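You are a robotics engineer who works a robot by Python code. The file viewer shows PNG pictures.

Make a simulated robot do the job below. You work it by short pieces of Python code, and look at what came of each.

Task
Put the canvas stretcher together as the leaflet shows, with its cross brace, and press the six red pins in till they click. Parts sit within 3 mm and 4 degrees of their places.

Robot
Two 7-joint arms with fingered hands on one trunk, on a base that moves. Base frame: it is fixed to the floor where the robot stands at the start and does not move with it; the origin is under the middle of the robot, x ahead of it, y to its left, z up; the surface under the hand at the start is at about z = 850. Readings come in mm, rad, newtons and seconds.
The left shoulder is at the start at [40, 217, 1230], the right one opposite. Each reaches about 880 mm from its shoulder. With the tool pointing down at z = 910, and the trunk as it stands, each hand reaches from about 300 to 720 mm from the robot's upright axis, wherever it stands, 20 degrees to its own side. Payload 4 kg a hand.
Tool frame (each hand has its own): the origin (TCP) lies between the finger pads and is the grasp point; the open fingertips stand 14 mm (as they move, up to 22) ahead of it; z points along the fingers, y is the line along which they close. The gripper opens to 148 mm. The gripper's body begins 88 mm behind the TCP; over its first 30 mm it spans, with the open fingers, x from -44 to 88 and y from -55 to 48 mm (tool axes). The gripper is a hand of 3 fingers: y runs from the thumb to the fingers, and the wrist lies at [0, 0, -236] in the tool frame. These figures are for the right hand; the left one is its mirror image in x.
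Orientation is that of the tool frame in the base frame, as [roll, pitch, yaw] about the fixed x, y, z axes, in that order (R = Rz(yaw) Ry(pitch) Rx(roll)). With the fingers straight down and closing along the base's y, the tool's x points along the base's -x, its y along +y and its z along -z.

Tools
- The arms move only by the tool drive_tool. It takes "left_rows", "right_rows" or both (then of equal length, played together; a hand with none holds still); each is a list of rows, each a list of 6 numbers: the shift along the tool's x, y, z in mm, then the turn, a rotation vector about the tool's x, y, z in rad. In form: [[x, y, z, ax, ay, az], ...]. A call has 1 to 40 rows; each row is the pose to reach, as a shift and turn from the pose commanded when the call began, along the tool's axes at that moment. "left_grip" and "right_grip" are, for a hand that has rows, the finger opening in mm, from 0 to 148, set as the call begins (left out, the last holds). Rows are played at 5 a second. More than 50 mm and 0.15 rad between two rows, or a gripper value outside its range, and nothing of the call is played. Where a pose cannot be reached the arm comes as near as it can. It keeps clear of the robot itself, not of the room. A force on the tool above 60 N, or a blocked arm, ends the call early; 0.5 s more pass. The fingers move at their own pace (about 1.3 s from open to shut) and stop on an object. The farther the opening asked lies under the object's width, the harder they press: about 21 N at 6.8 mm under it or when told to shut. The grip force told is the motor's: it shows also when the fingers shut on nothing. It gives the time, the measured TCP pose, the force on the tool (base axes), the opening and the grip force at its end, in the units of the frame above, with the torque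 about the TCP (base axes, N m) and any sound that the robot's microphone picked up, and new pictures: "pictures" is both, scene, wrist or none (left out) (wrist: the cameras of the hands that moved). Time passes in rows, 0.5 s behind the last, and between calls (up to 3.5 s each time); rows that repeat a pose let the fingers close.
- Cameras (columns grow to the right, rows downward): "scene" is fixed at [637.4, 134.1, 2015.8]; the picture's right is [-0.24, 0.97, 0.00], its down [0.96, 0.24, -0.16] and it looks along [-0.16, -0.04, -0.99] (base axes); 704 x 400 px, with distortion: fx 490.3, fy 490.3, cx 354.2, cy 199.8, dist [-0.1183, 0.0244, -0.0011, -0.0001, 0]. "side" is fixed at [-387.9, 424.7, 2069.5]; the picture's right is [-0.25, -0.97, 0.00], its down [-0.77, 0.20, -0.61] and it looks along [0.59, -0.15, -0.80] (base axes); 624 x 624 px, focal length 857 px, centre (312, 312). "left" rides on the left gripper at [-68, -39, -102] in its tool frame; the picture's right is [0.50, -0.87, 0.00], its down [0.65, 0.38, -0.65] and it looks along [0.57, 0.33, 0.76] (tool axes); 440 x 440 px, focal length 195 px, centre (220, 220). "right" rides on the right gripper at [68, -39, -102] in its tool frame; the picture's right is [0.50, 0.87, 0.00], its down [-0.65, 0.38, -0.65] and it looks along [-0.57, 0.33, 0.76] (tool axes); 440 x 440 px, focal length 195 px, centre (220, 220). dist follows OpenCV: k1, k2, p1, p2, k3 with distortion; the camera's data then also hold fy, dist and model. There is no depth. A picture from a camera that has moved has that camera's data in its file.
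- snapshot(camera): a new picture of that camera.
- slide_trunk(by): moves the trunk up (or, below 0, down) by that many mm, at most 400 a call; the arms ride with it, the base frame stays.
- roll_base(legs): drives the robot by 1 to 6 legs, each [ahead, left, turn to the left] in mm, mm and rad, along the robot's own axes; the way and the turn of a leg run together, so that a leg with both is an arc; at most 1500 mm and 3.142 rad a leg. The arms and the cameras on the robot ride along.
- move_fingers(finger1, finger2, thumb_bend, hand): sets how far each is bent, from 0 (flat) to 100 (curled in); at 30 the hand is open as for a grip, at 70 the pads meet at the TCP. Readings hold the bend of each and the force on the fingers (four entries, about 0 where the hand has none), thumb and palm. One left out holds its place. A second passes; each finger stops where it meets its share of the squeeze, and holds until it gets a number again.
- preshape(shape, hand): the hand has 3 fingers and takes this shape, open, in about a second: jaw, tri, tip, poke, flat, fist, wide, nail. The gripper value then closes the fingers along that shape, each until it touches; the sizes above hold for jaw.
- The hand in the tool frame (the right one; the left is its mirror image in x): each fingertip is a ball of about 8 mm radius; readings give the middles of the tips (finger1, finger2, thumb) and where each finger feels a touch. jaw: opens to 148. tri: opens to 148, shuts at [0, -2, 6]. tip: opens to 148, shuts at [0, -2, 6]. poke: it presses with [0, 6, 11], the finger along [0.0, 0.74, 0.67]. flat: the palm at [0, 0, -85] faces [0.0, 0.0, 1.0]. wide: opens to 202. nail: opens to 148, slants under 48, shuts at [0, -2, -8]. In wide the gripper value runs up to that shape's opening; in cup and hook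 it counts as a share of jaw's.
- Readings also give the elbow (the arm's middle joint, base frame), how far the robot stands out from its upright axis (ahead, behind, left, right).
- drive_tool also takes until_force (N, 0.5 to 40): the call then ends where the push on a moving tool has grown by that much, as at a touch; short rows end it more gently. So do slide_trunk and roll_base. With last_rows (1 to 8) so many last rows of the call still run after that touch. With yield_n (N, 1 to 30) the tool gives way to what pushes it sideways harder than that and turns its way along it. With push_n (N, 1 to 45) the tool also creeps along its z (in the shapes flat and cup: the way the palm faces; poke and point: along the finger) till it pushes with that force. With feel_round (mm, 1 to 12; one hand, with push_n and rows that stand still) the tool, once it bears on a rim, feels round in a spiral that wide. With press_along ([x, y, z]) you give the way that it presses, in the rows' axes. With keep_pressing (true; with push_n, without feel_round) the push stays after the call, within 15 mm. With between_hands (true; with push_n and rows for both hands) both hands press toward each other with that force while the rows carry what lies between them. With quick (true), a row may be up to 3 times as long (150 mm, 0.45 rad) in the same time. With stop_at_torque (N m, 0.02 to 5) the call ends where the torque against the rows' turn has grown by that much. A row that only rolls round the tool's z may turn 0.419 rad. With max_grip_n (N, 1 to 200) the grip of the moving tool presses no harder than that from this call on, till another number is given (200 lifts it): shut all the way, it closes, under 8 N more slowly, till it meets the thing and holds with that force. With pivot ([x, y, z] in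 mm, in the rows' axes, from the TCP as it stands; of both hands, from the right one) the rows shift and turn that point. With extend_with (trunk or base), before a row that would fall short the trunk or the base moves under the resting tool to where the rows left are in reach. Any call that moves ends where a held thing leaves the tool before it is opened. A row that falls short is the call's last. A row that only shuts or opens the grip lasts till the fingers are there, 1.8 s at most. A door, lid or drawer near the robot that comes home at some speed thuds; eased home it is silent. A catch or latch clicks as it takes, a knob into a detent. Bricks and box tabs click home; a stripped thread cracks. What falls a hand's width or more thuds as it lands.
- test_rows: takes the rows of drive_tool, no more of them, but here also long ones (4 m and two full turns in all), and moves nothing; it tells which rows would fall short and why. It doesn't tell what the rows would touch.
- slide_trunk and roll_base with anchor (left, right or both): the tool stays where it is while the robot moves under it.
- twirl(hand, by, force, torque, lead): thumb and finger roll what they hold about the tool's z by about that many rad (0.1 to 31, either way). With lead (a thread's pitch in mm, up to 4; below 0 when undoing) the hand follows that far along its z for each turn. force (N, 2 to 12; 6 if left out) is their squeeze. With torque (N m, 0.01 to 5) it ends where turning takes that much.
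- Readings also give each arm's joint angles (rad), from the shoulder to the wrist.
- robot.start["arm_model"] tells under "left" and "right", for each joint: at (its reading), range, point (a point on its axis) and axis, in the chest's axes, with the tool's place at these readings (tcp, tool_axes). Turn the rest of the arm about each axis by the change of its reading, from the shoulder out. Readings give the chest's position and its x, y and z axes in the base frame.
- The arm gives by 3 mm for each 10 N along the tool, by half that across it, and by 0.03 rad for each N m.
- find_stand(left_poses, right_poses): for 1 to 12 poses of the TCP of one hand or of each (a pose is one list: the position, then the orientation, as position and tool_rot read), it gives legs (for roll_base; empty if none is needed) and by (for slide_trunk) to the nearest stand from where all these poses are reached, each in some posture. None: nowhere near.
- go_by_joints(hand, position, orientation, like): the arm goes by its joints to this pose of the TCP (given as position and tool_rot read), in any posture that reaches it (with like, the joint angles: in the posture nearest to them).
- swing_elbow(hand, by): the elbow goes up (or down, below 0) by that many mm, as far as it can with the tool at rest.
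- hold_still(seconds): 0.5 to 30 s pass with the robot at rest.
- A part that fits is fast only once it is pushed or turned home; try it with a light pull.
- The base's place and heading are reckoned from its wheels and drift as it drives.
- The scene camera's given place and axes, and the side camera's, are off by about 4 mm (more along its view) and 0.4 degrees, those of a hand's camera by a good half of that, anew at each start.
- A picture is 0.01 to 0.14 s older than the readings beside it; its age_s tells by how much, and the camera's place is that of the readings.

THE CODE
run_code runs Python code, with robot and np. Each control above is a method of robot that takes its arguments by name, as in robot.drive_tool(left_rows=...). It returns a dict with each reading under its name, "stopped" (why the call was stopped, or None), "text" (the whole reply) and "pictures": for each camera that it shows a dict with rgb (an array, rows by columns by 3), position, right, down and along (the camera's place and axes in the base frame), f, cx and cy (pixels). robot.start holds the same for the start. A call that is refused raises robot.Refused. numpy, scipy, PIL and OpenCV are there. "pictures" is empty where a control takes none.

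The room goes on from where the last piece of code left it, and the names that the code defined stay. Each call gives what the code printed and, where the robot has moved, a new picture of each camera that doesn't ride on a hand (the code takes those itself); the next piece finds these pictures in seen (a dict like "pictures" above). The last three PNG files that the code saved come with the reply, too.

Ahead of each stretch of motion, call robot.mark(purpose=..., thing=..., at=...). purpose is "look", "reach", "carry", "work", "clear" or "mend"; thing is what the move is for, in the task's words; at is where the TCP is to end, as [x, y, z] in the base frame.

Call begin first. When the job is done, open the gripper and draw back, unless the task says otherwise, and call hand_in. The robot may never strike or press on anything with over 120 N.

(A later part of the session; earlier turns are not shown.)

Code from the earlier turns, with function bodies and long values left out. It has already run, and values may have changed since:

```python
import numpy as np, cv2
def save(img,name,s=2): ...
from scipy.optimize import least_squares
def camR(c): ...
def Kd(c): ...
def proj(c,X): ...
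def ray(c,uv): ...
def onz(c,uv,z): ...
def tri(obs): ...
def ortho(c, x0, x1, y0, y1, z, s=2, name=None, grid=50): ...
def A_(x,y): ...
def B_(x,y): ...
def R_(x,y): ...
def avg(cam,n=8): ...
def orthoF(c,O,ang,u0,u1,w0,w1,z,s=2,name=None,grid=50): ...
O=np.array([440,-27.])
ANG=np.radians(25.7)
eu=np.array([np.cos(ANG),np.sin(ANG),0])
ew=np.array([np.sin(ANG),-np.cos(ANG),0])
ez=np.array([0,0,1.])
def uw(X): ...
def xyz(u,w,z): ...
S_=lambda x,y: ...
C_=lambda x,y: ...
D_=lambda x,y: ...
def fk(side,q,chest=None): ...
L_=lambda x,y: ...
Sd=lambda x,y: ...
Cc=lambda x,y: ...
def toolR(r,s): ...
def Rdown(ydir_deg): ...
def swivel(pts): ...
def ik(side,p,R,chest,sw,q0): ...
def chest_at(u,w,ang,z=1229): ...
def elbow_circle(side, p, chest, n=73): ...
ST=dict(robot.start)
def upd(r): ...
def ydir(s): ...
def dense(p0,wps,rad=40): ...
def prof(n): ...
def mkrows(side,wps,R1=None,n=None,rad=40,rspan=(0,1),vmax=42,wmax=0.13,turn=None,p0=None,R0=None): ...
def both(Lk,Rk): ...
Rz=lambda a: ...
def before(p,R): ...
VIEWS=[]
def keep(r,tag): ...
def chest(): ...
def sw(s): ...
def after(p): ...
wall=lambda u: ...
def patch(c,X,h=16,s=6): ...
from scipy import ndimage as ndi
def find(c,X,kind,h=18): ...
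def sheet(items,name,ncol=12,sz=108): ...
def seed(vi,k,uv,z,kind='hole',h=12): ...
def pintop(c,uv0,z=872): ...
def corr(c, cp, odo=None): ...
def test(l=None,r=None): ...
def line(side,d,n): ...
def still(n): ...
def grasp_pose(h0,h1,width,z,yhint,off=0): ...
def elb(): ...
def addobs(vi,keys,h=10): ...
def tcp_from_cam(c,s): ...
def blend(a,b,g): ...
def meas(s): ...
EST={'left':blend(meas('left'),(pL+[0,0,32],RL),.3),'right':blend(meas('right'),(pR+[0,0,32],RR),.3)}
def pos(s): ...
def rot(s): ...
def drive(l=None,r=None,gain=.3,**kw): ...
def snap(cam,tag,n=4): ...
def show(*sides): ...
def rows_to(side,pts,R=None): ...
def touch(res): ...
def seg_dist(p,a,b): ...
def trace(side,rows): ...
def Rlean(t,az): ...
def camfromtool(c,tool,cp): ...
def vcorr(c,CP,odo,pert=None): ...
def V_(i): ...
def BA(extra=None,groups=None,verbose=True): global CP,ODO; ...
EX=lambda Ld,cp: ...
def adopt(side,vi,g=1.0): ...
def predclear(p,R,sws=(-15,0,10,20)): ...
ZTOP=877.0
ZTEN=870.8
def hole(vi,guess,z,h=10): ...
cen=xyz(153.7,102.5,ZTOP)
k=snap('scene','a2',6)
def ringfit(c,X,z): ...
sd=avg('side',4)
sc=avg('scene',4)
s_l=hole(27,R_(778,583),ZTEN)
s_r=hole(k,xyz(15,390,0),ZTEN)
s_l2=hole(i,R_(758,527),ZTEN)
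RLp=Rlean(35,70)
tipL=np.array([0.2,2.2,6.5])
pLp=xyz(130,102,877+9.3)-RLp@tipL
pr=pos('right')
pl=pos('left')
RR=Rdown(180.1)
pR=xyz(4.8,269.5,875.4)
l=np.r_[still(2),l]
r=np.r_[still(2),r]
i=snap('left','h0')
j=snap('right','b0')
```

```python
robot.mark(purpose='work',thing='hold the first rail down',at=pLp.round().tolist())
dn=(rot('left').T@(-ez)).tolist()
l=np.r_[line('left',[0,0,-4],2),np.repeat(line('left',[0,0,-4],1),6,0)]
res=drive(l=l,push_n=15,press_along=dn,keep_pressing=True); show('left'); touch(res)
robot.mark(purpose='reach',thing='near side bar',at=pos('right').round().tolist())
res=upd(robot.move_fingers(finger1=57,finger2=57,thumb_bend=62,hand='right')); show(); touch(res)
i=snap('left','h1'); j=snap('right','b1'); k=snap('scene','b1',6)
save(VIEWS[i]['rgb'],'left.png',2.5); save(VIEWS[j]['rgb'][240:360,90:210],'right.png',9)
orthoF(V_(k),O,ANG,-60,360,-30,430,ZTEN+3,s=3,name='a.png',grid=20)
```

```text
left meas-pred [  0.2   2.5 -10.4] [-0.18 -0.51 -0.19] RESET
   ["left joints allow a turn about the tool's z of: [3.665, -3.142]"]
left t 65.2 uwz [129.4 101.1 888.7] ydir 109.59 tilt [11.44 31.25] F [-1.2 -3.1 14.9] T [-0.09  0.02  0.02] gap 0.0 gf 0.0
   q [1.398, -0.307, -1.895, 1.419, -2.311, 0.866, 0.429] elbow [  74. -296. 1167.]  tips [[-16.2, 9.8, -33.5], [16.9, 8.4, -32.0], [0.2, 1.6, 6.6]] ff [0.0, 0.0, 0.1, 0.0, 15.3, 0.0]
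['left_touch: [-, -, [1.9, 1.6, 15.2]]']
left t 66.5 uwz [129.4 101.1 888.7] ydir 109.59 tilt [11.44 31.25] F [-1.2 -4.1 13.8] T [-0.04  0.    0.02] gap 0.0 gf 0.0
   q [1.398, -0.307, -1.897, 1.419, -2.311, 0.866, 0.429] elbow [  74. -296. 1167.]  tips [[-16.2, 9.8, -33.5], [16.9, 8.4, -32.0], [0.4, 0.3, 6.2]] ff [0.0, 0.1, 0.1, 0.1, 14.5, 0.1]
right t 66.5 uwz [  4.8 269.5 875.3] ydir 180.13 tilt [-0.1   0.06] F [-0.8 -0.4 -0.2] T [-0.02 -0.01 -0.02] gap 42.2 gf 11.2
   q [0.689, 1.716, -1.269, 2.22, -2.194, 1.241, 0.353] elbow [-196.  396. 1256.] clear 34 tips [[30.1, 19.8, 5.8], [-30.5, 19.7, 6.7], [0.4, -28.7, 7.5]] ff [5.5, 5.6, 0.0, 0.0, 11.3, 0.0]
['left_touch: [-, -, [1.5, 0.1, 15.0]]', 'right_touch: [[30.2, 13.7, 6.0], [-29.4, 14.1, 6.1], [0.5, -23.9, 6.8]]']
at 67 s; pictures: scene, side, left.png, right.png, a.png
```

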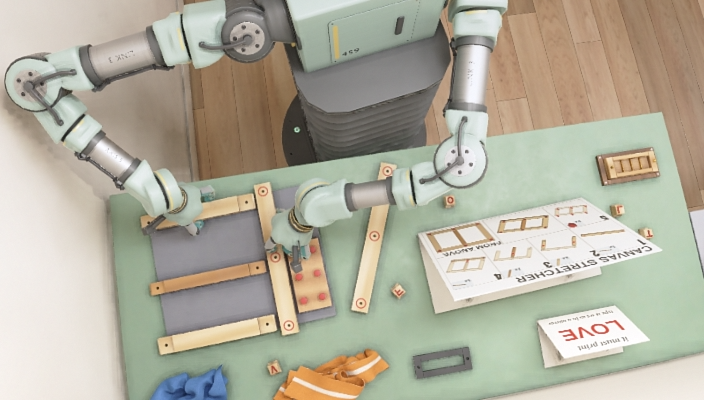

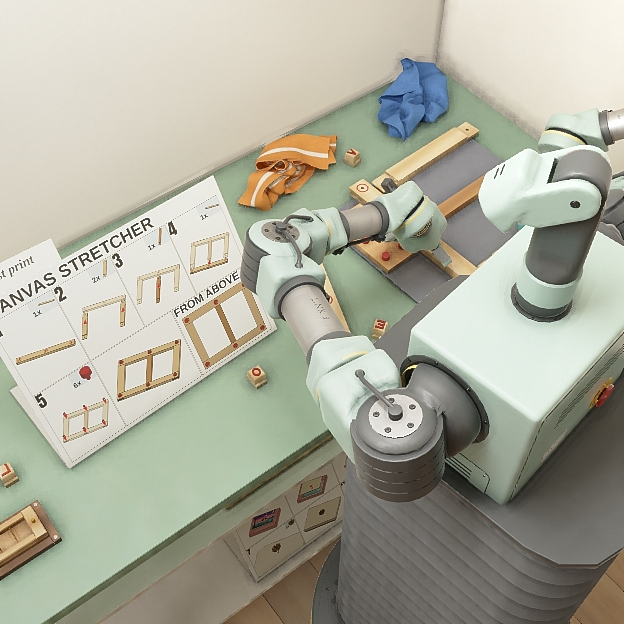

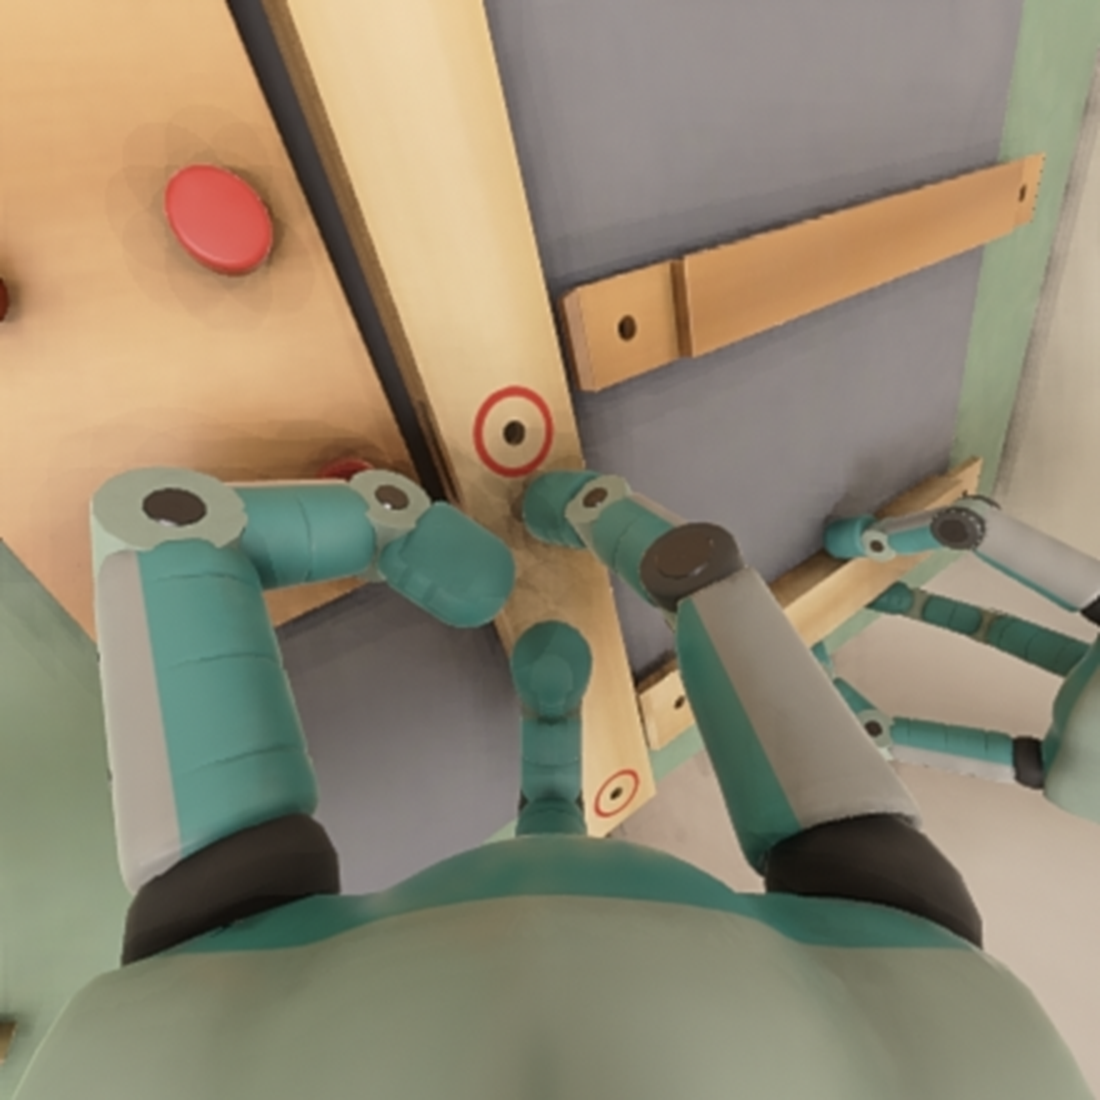

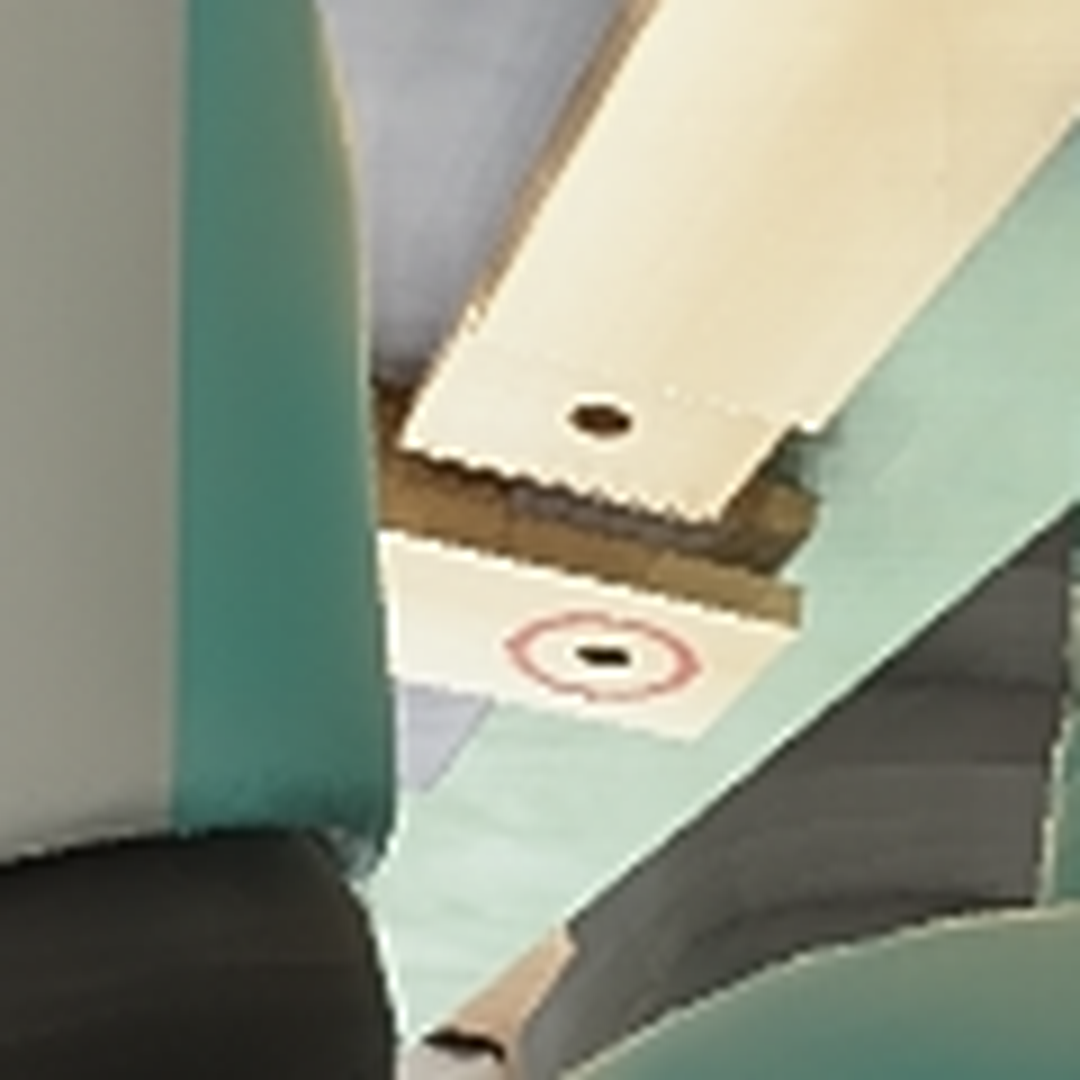

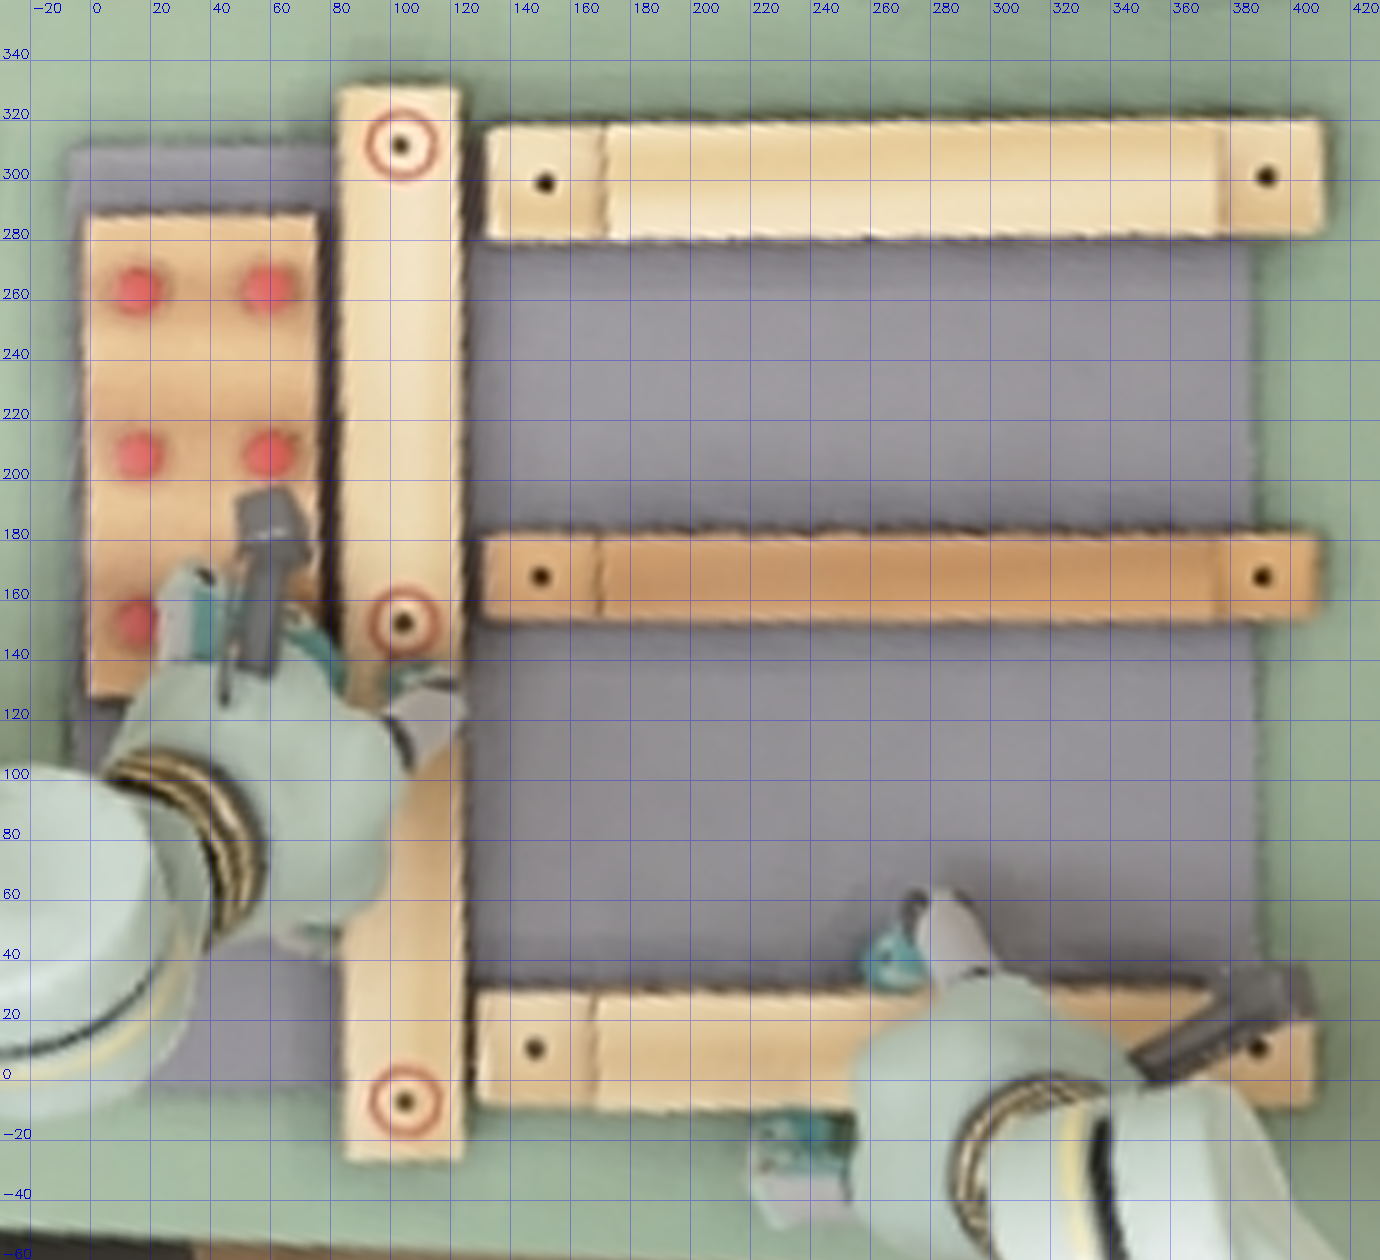

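```python
def railpose(k,guess):
    H=[]
    for g in guess:
        try:
            X=hole(k,g,ZTOP); Y,rad=ringfit(V_(k),X,ZTOP); H.append((X+Y)/2); print('  ring',uw(X)[:2],uw(Y)[:2],round(rad,2))
        except Exception as e: H.append(None); print('  none')
    return H
HA=railpose(k,[xyz(-7,104,0),xyz(152,104,0),xyz(311,103,0)])
fu=(HA[2]-HA[0]); print(np.linalg.norm(fu)); fu/=np.linalg.norm(fu); fw=np.cross(fu,ez); print('rail angle (ccw)',np.degrees(np.arctan2(-fu@ew,fu@eu)))
sl=hole(k,xyz(10.5,148,0),ZTEN); print('stile left scene',uw(sl))
slh=hole(j,(90+600/9,240+420/9),ZTEN); ah=hole(j,(90+603/9,240+656/9),ZTOP); print('hand',uw(slh),uw(ah))
c=V_(j)
def onplane(c,uv,p0,n):
    v=ray(c,uv); return c['position']+v*((p0-c['position'])@n)/(v@n)
Z9=lambda x,y:(90+(x+.5)/9-.5,240+(y+.5)/9-.5)
for nm,p in dict(wall_top=(510,513),end_top=(800,628),end_cheek=(800,590),end_low=(812,535)).items(): print(nm,uw(onplane(c,Z9(*p),ah+19.15*fw,fw))-uw(ah))
def edgepts(c,a,b,n,half=3,num=25,pol=None):
    # strongest edge across the 3D segment a-b, searched along the 3D direction n
    out=[]; t=np.arange(-half,half+.01,.1); f=c['rgb'].astype(np.float32)
    for s_ in np.linspace(0,1,num):
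        P0=a+(b-a)*s_; d=(b-a)/np.linalg.norm(b-a); pr_=0
        for o in (-1.5,-.75,0,.75,1.5):
            uv=proj(c,P0+o*d+t[:,None]*n).astype(np.float32); pr_=pr_+cv2.remap(f,uv[:,0][None],uv[:,1][None],cv2.INTER_CUBIC)[0]
        g=ndi.gaussian_filter1d(pr_,3,axis=0,order=1); g=np.linalg.norm(g,axis=1) if pol is None else pol*g.sum(1)
        i=np.argmax(g[3:-3])+3; w=np.clip(g-0.5*g[i],0,None); lab,_=ndi.label(w>0); w=w*(lab==lab[i])
        out.append(P0+n*(w@t)/w.sum())
    return np.array(out)
def barline(vi,u0,width,spans_far,spans_near,z=ZTOP,slope=0):
    c=V_(vi); R=[]
    for sg,spans in ((1,spans_far),(-1,spans_near)):
        E=np.concatenate([uw(edgepts(c,xyz(u0+sg*width/2,a,z),xyz(u0+sg*width/2,b,z),sg*eu,pol=-1,num=14)) for a,b in spans])
        s=least_squares(lambda x:E[:,0]-x[0]-x[1]*(E[:,1]-pos_w),[u0,0],loss='soft_l1',f_scale=.1); R.append(s.x); print('  edge',sg,s.x[0].round(2),'deg',np.degrees(s.x[1]).round(2),'rms',np.std(s.fun).round(2))
    return R
pos_w=uw(pos('right'))[1]
barline(j,10.2,38.3,[(180,240),(295,345)],[(180,215),(325,360)])
```

```text
ring [ -6.48 104.5 ] [ -6.47 104.77] 10.64
  ring [152.47 103.81] [152.59 104.13] 10.53
  ring [311.51 102.92] [311.62 103.39] 10.76
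318.0482584770771
rail angle (ccw) 0.267411804906776
stile left scene [  9.81 148.8  870.8 ]
hand [  9.86 149.79 870.8 ] [ -6.42 106.28 877.  ]
wall_top [19.33 19.06 -5.46]
end_top [-18.9   19.24  -0.31]
end_cheek [-18.1   19.23  -4.96]
end_low [-18.5   19.24 -12.37]
  edge 1 28.51 deg 0.07 rms 0.7
  edge -1 -8.82 deg 0.03 rms 0.04
at 67 s; pictures: none, as the robot has not moved
```

```python
def insert_rows(hole_now,hole_goal,dang,lat_n=4,over=3.0,dz=0.,lift=0.):
    # hole_now: tenon hole of the held bar; slide it sideways in line, then along -fw to hole_goal
    p0,R0=EST['right']; M=Rz(np.radians(dang)); R1=M@R0
    pend=hole_goal+M@(p0-hole_now); pend[2]=p0[2]+dz
    D=(p0-pend)@fw; pts=[]
    for i in range(lat_n):
        s_=(1-np.cos(np.pi*(i+1)/lat_n))/2; q=p0+s_*(pend+D*fw-p0); q[2]+=lift*np.sin(np.pi*(i+1)/lat_n); pts.append(q)
    d=D
    while d>-over+1e-6:
        st=2. if d>31 else (4. if d>7 else (2. if d>2.5 else 1.))
        d=max(d-st,-over); pts.append(pend+d*fw)
    return rows_to('right',pts,R1),pend
r,pend=insert_rows(sl,HA[0]-0.25*fu,0.22,lat_n=5,lift=.8); print(len(r),uw(pend))
robot.mark(purpose='work',thing='near side bar into the first rail',at=pend.round().tolist())
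res=drive(r=r,until_force=8); show(); touch(res)
i=snap('left','h2'); j=snap('right','b2'); k=snap('scene','b2',6)
save(VIEWS[i]['rgb'][250:360,200:310],'left.png',9); save(VIEWS[j]['rgb'][240:360,90:210],'right.png',9)
orthoF(V_(k),O,ANG,-60,360,-30,430,ZTOP,s=3,name='a.png',grid=20)
```

```text
26 [-11.32 225.35 875.27]
   right meas-pred [-0.6  1.3  0.5] [-0.34  0.12 -0.15] 
   ["right joints allow a turn about the tool's z of: [2.443, -3.491]"]
left t 72.0 uwz [129.4 101.1 888.7] ydir 109.59 tilt [11.44 31.25] F [-1.  -4.2 14. ] T [-0.05  0.04  0.03] gap 0.0 gf 0.1
   q [1.398, -0.305, -1.895, 1.421, -2.311, 0.867, 0.431] elbow [  74. -295. 1164.]  tips [[-16.2, 9.8, -33.5], [16.9, 8.4, -32.0], [0.4, 0.3, 6.2]] ff [0.0, 0.0, 0.0, 0.1, 14.4, 0.0]
right t 72.0 uwz [-11.4 223.2 875.5] ydir 180.31 tilt [-0.17  0.14] F [0.7 2.8 0.2] T [-0.02  0.04 -0.02] gap 42.1 gf 11.8
   q [0.674, 1.669, -1.26, 2.368, -2.334, 1.328, 0.532] elbow [-186.  400. 1246.] clear 31 tips [[29.9, 19.2, 5.3], [-29.2, 19.3, 5.7], [0.0, -30.4, 6.9]] ff [5.7, 6.1, 0.0, 0.0, 11.9, 0.0]
['left_touch: [-, -, [1.0, 0.5, 14.8]]', 'right_touch: [[30.6, 14.2, 6.1], [-29.4, 14.0, 6.1], [-0.1, -23.9, 7.4]]']
at 72 s; pictures: scene, side, left.png, right.png, a.png
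```

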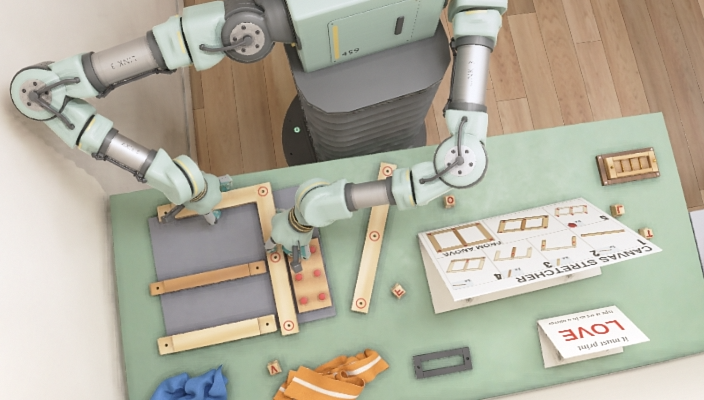

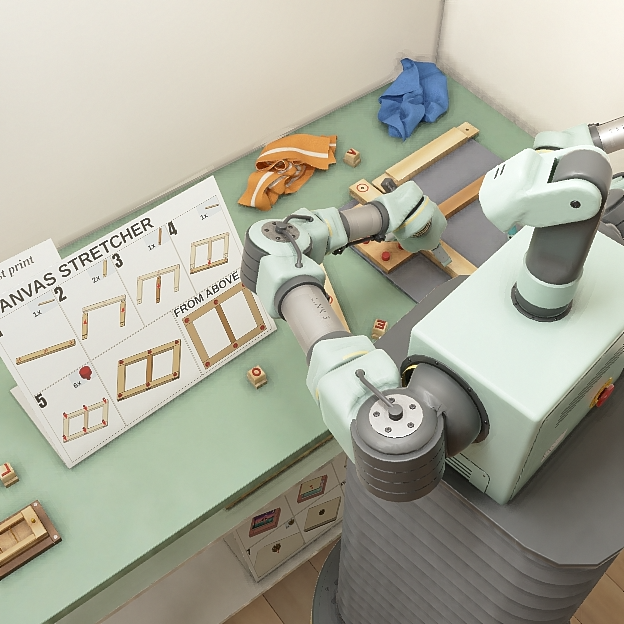

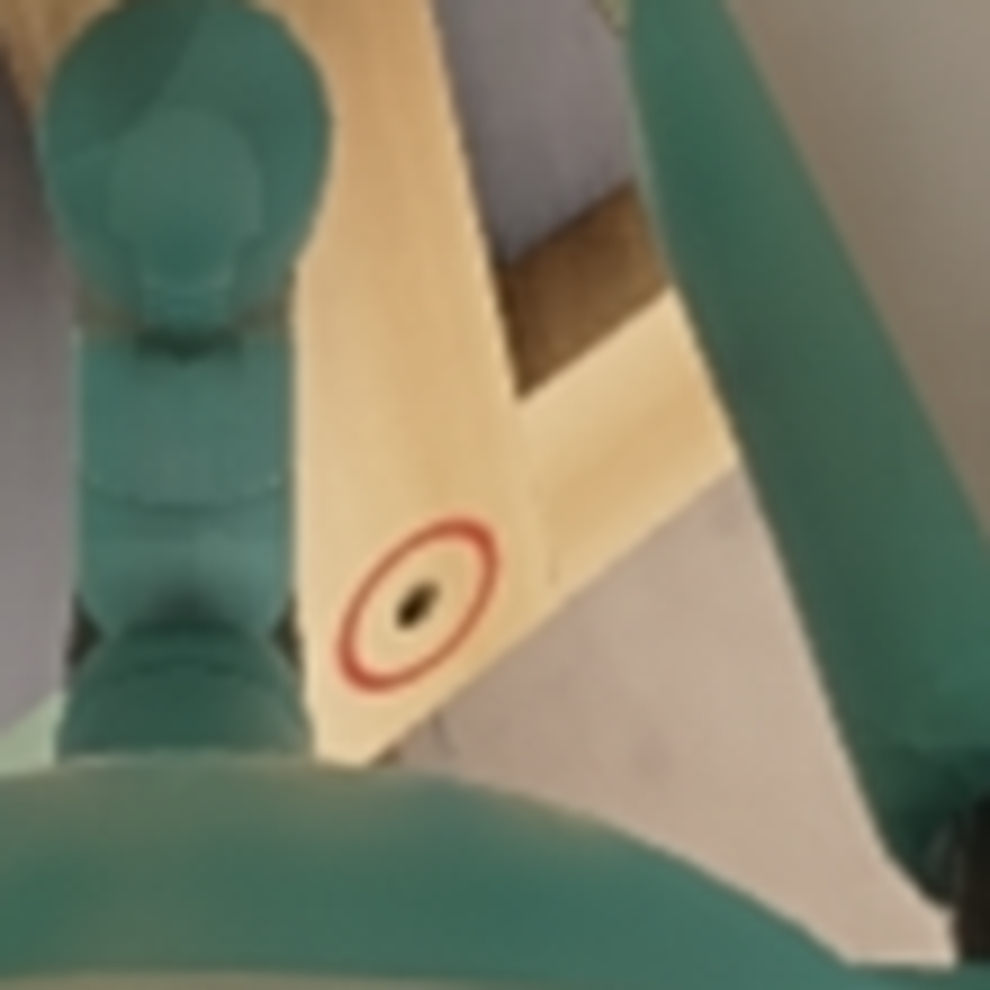

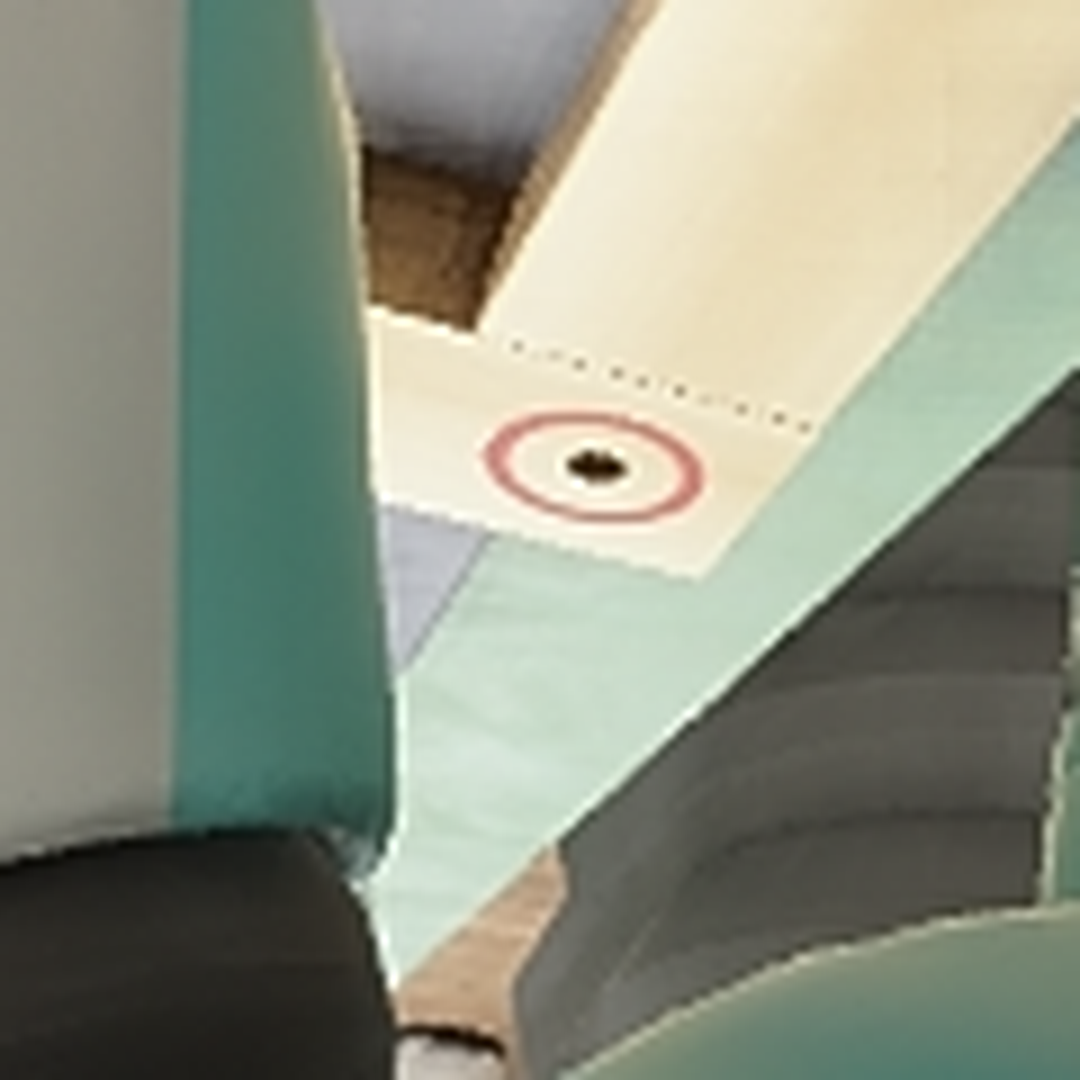

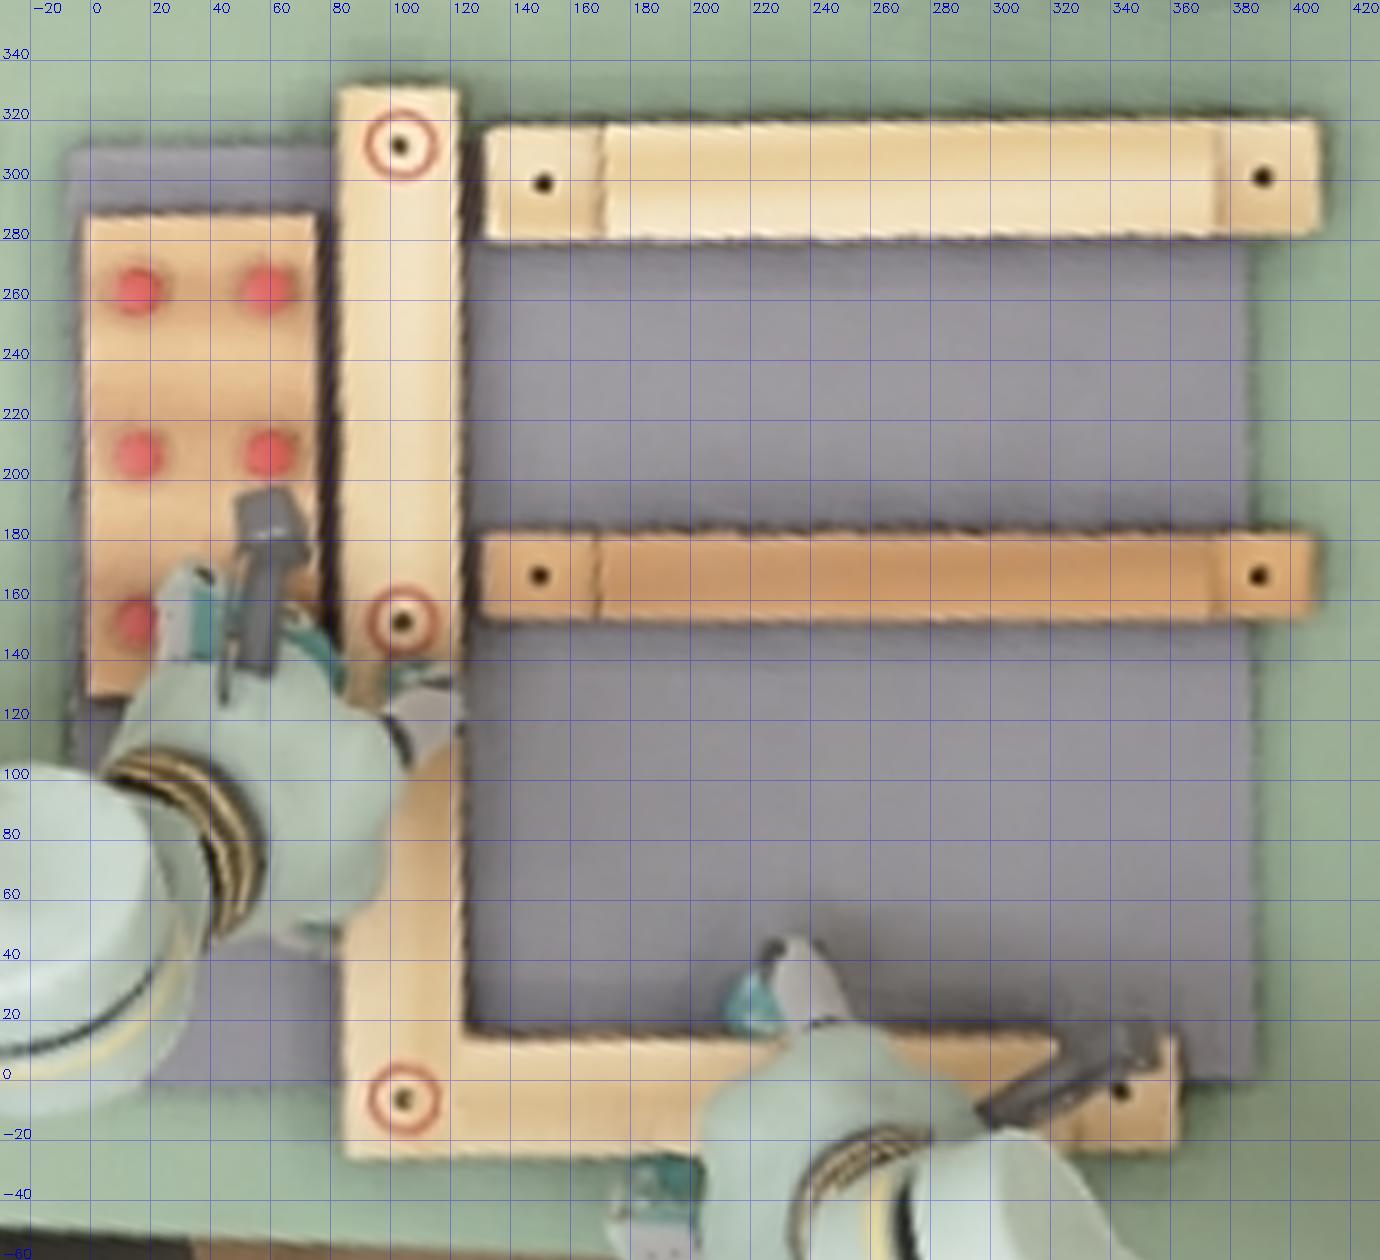

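```python
res=drive(r=line('right',-4.5*fw,6),until_force=6); show(); touch(res)
i=snap('left','h3'); j=snap('right','b3'); k=snap('scene','b3',6)
HA2=railpose(k,HA)
save(VIEWS[j]['rgb'][240:360,90:210],'right.png',9)
```

```text
right meas-pred [0.1 1.  0.9] [-0.39 -0.06 -0.36] 
   ["right joints allow a turn about the tool's z of: [2.443, -3.491]"]
left t 73.9 uwz [129.4 101.1 888.7] ydir 109.59 tilt [11.44 31.25] F [-1.6 -6.9 17.2] T [-0.06  0.01 -0.01] gap 0.0 gf 0.1
   q [1.4, -0.304, -1.895, 1.422, -2.311, 0.867, 0.431] elbow [  74. -296. 1166.]  tips [[-16.2, 9.8, -33.5], [16.9, 8.4, -32.0], [-0.8, 0.1, 6.0]] ff [0.0, 0.0, 0.0, 0.0, 16.4, 0.0]
right t 73.9 uwz [-11.6 219.6 875.6] ydir 180.20 tilt [-0.21  0.25] F [-0.5  7.3 -0.2] T [-0.07  0.01 -0.05] gap 42.2 gf 11.9
   q [0.674, 1.66, -1.257, 2.379, -2.349, 1.342, 0.548] elbow [-184.  396. 1242.] clear 36 tips [[29.9, 19.2, 5.3], [-28.3, 20.0, 6.3], [0.0, -30.4, 6.9]] ff [5.9, 6.3, 0.0, 0.0, 11.9, 0.0]
['left_touch: [-, -, [0.8, 1.3, 14.8]]', 'right_touch: [[30.3, 13.9, 5.9], [-27.5, 14.5, 5.6], [0.1, -24.2, 6.5]]']
  ring [ -6.21 102.88] [ -6.3  103.07] 10.57
  ring [152.73 103.14] [152.75 103.48] 10.55
  ring [311.59 103.04] [311.81 103.63] 10.76
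at 74 s; pictures: scene, side, right.png
```

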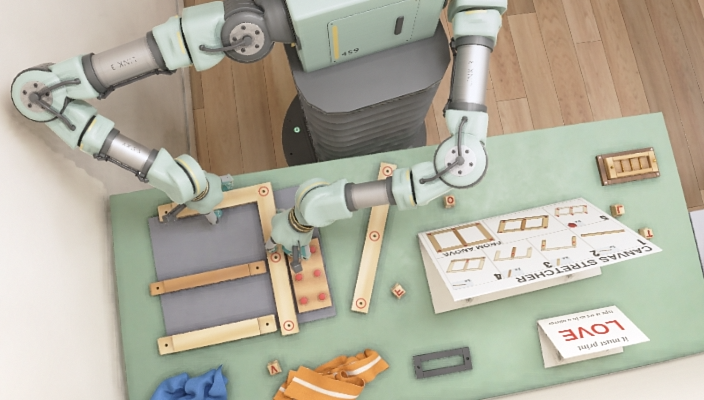

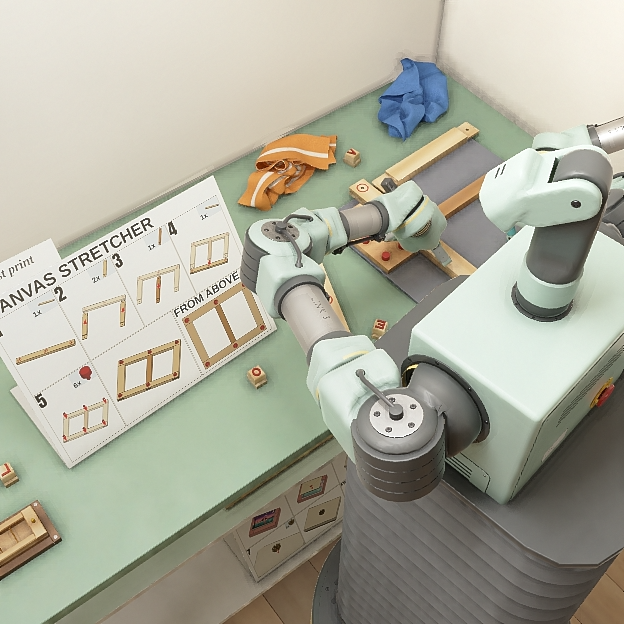

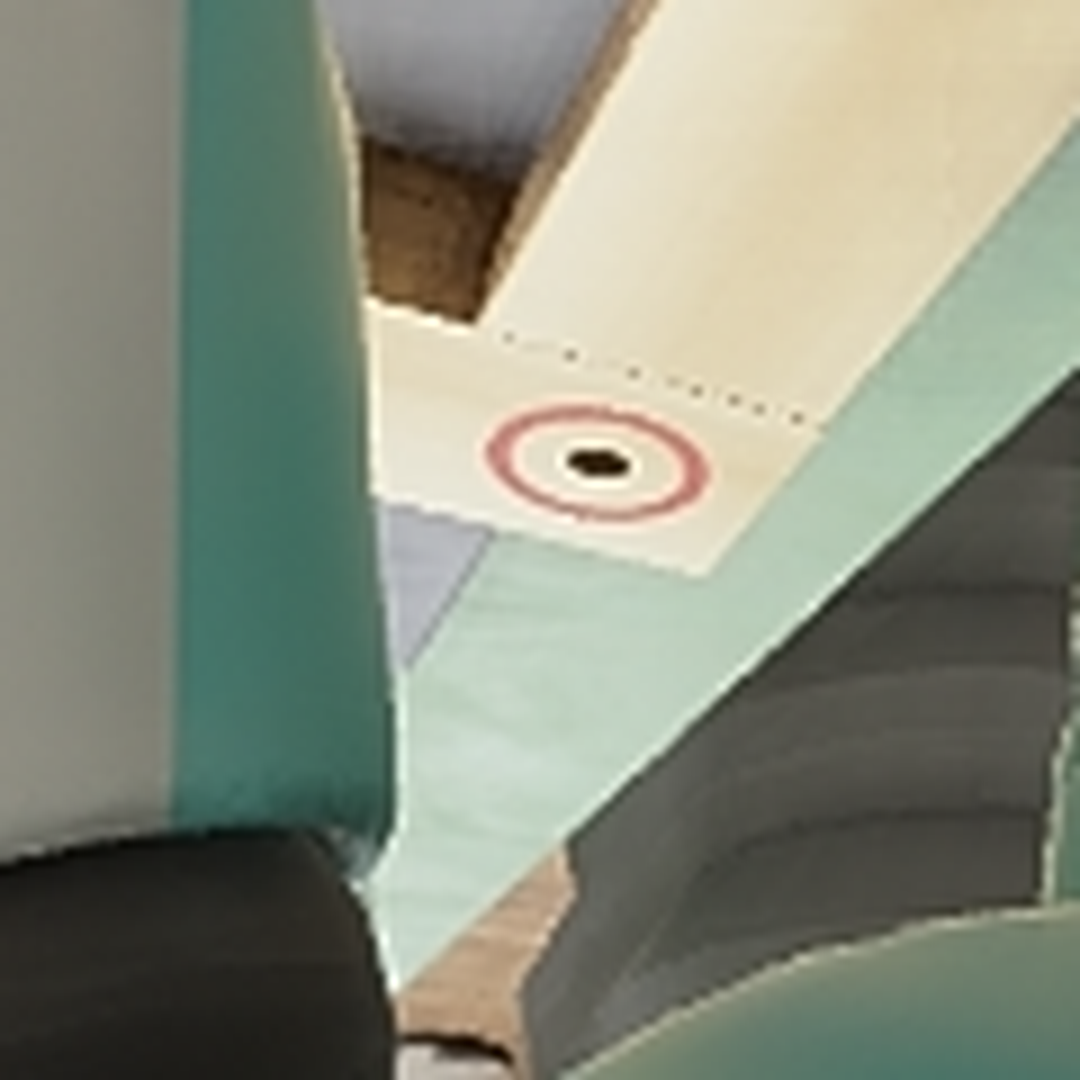

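```python
res=drive(r=line('right',3.6*fw,2)); show(); touch(res)
j=snap('right','b4'); k=snap('scene','b4',6)
HA=railpose(k,HA); fu=(HA[2]-HA[0]); fu/=np.linalg.norm(fu); fw=np.cross(fu,ez); print('rail angle (ccw)',np.degrees(np.arctan2(-fu@ew,fu@eu)))
pos_w=uw(pos('right'))[1]
barline(j,-5.8,38.3,[(135,190)],[(130,170),(280,315)])
c=V_(j); E=uw(edgepts(c,xyz(-25.4,88,ZTOP),xyz(-25.4,160,ZTOP),-eu,pol=-1,num=25)); print(E[:,:2].T)
print(uw(hole(k,xyz(-5,345,0),ZTEN,h=8)))
save(VIEWS[j]['rgb'][240:360,90:210],'right.png',9)
orthoF(V_(k),O,ANG,-60,60,60,400,ZTEN,s=4,name='a.png',grid=20)
```

```text
right meas-pred [-0.  -0.7  0.2] [-0.05  0.03 -0.12] 
   ["right joints allow a turn about the tool's z of: [2.443, -3.491]"]
left t 74.8 uwz [129.4 101.1 888.7] ydir 109.59 tilt [11.44 31.25] F [-2.7 -4.4 14.4] T [-0.02 -0.02 -0.05] gap 0.0 gf 0.0
   q [1.398, -0.305, -1.897, 1.421, -2.309, 0.867, 0.429] elbow [  75. -295. 1163.]  tips [[-16.2, 9.8, -33.5], [16.9, 8.4, -32.0], [-0.2, -0.2, 5.8]] ff [0.0, 0.0, 0.1, 0.1, 13.8, 0.1]
right t 74.8 uwz [-11.4 222.3 875.9] ydir 180.16 tilt [-0.22  0.26] F [0.4 2.5 0.6] T [-0.05  0.01 -0.09] gap 42.1 gf 11.9
   q [0.672, 1.665, -1.258, 2.375, -2.34, 1.328, 0.541] elbow [-185.  396. 1244.] clear 35 tips [[29.9, 19.2, 5.3], [-28.3, 20.0, 6.3], [0.0, -30.4, 6.9]] ff [5.8, 5.8, 0.0, 0.0, 12.4, 0.0]
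['left_touch: [-, -, [1.5, 0.9, 15.0]]', 'right_touch: [[30.1, 13.1, 6.7], [-28.2, 13.3, 6.0], [0.3, -23.4, 6.8]]']
  ring [ -6.14 103.17] [ -6.3  103.48] 10.57
  ring [152.74 103.32] [152.76 103.71] 10.51
  ring [311.63 103.35] [311.86 103.73] 10.75
rail angle (ccw) -0.03835557405917042
  edge 1 12.13 deg -0.29 rms 0.17
  edge -1 -25.15 deg -0.02 rms 0.1
[[-25.61 -25.68 -25.6  -25.53 -25.56 -25.57 -25.56 -25.47 -25.55 -25.57
  -25.62 -25.48 -25.18 -24.97 -24.94 -25.19 -25.3  -25.43 -25.33 -25.17
  -25.04 -24.94 -25.   -25.12 -25.2 ]
 [ 88.    91.    94.    97.   100.   103.   106.   109.   112.   115.
  118.   121.   124.   127.   130.   133.   136.   139.   142.   145.
  148.   151.   154.   157.   160.  ]]
[ -4.62 343.7  870.8 ]
at 75 s; pictures: scene, side, right.png, a.png
```

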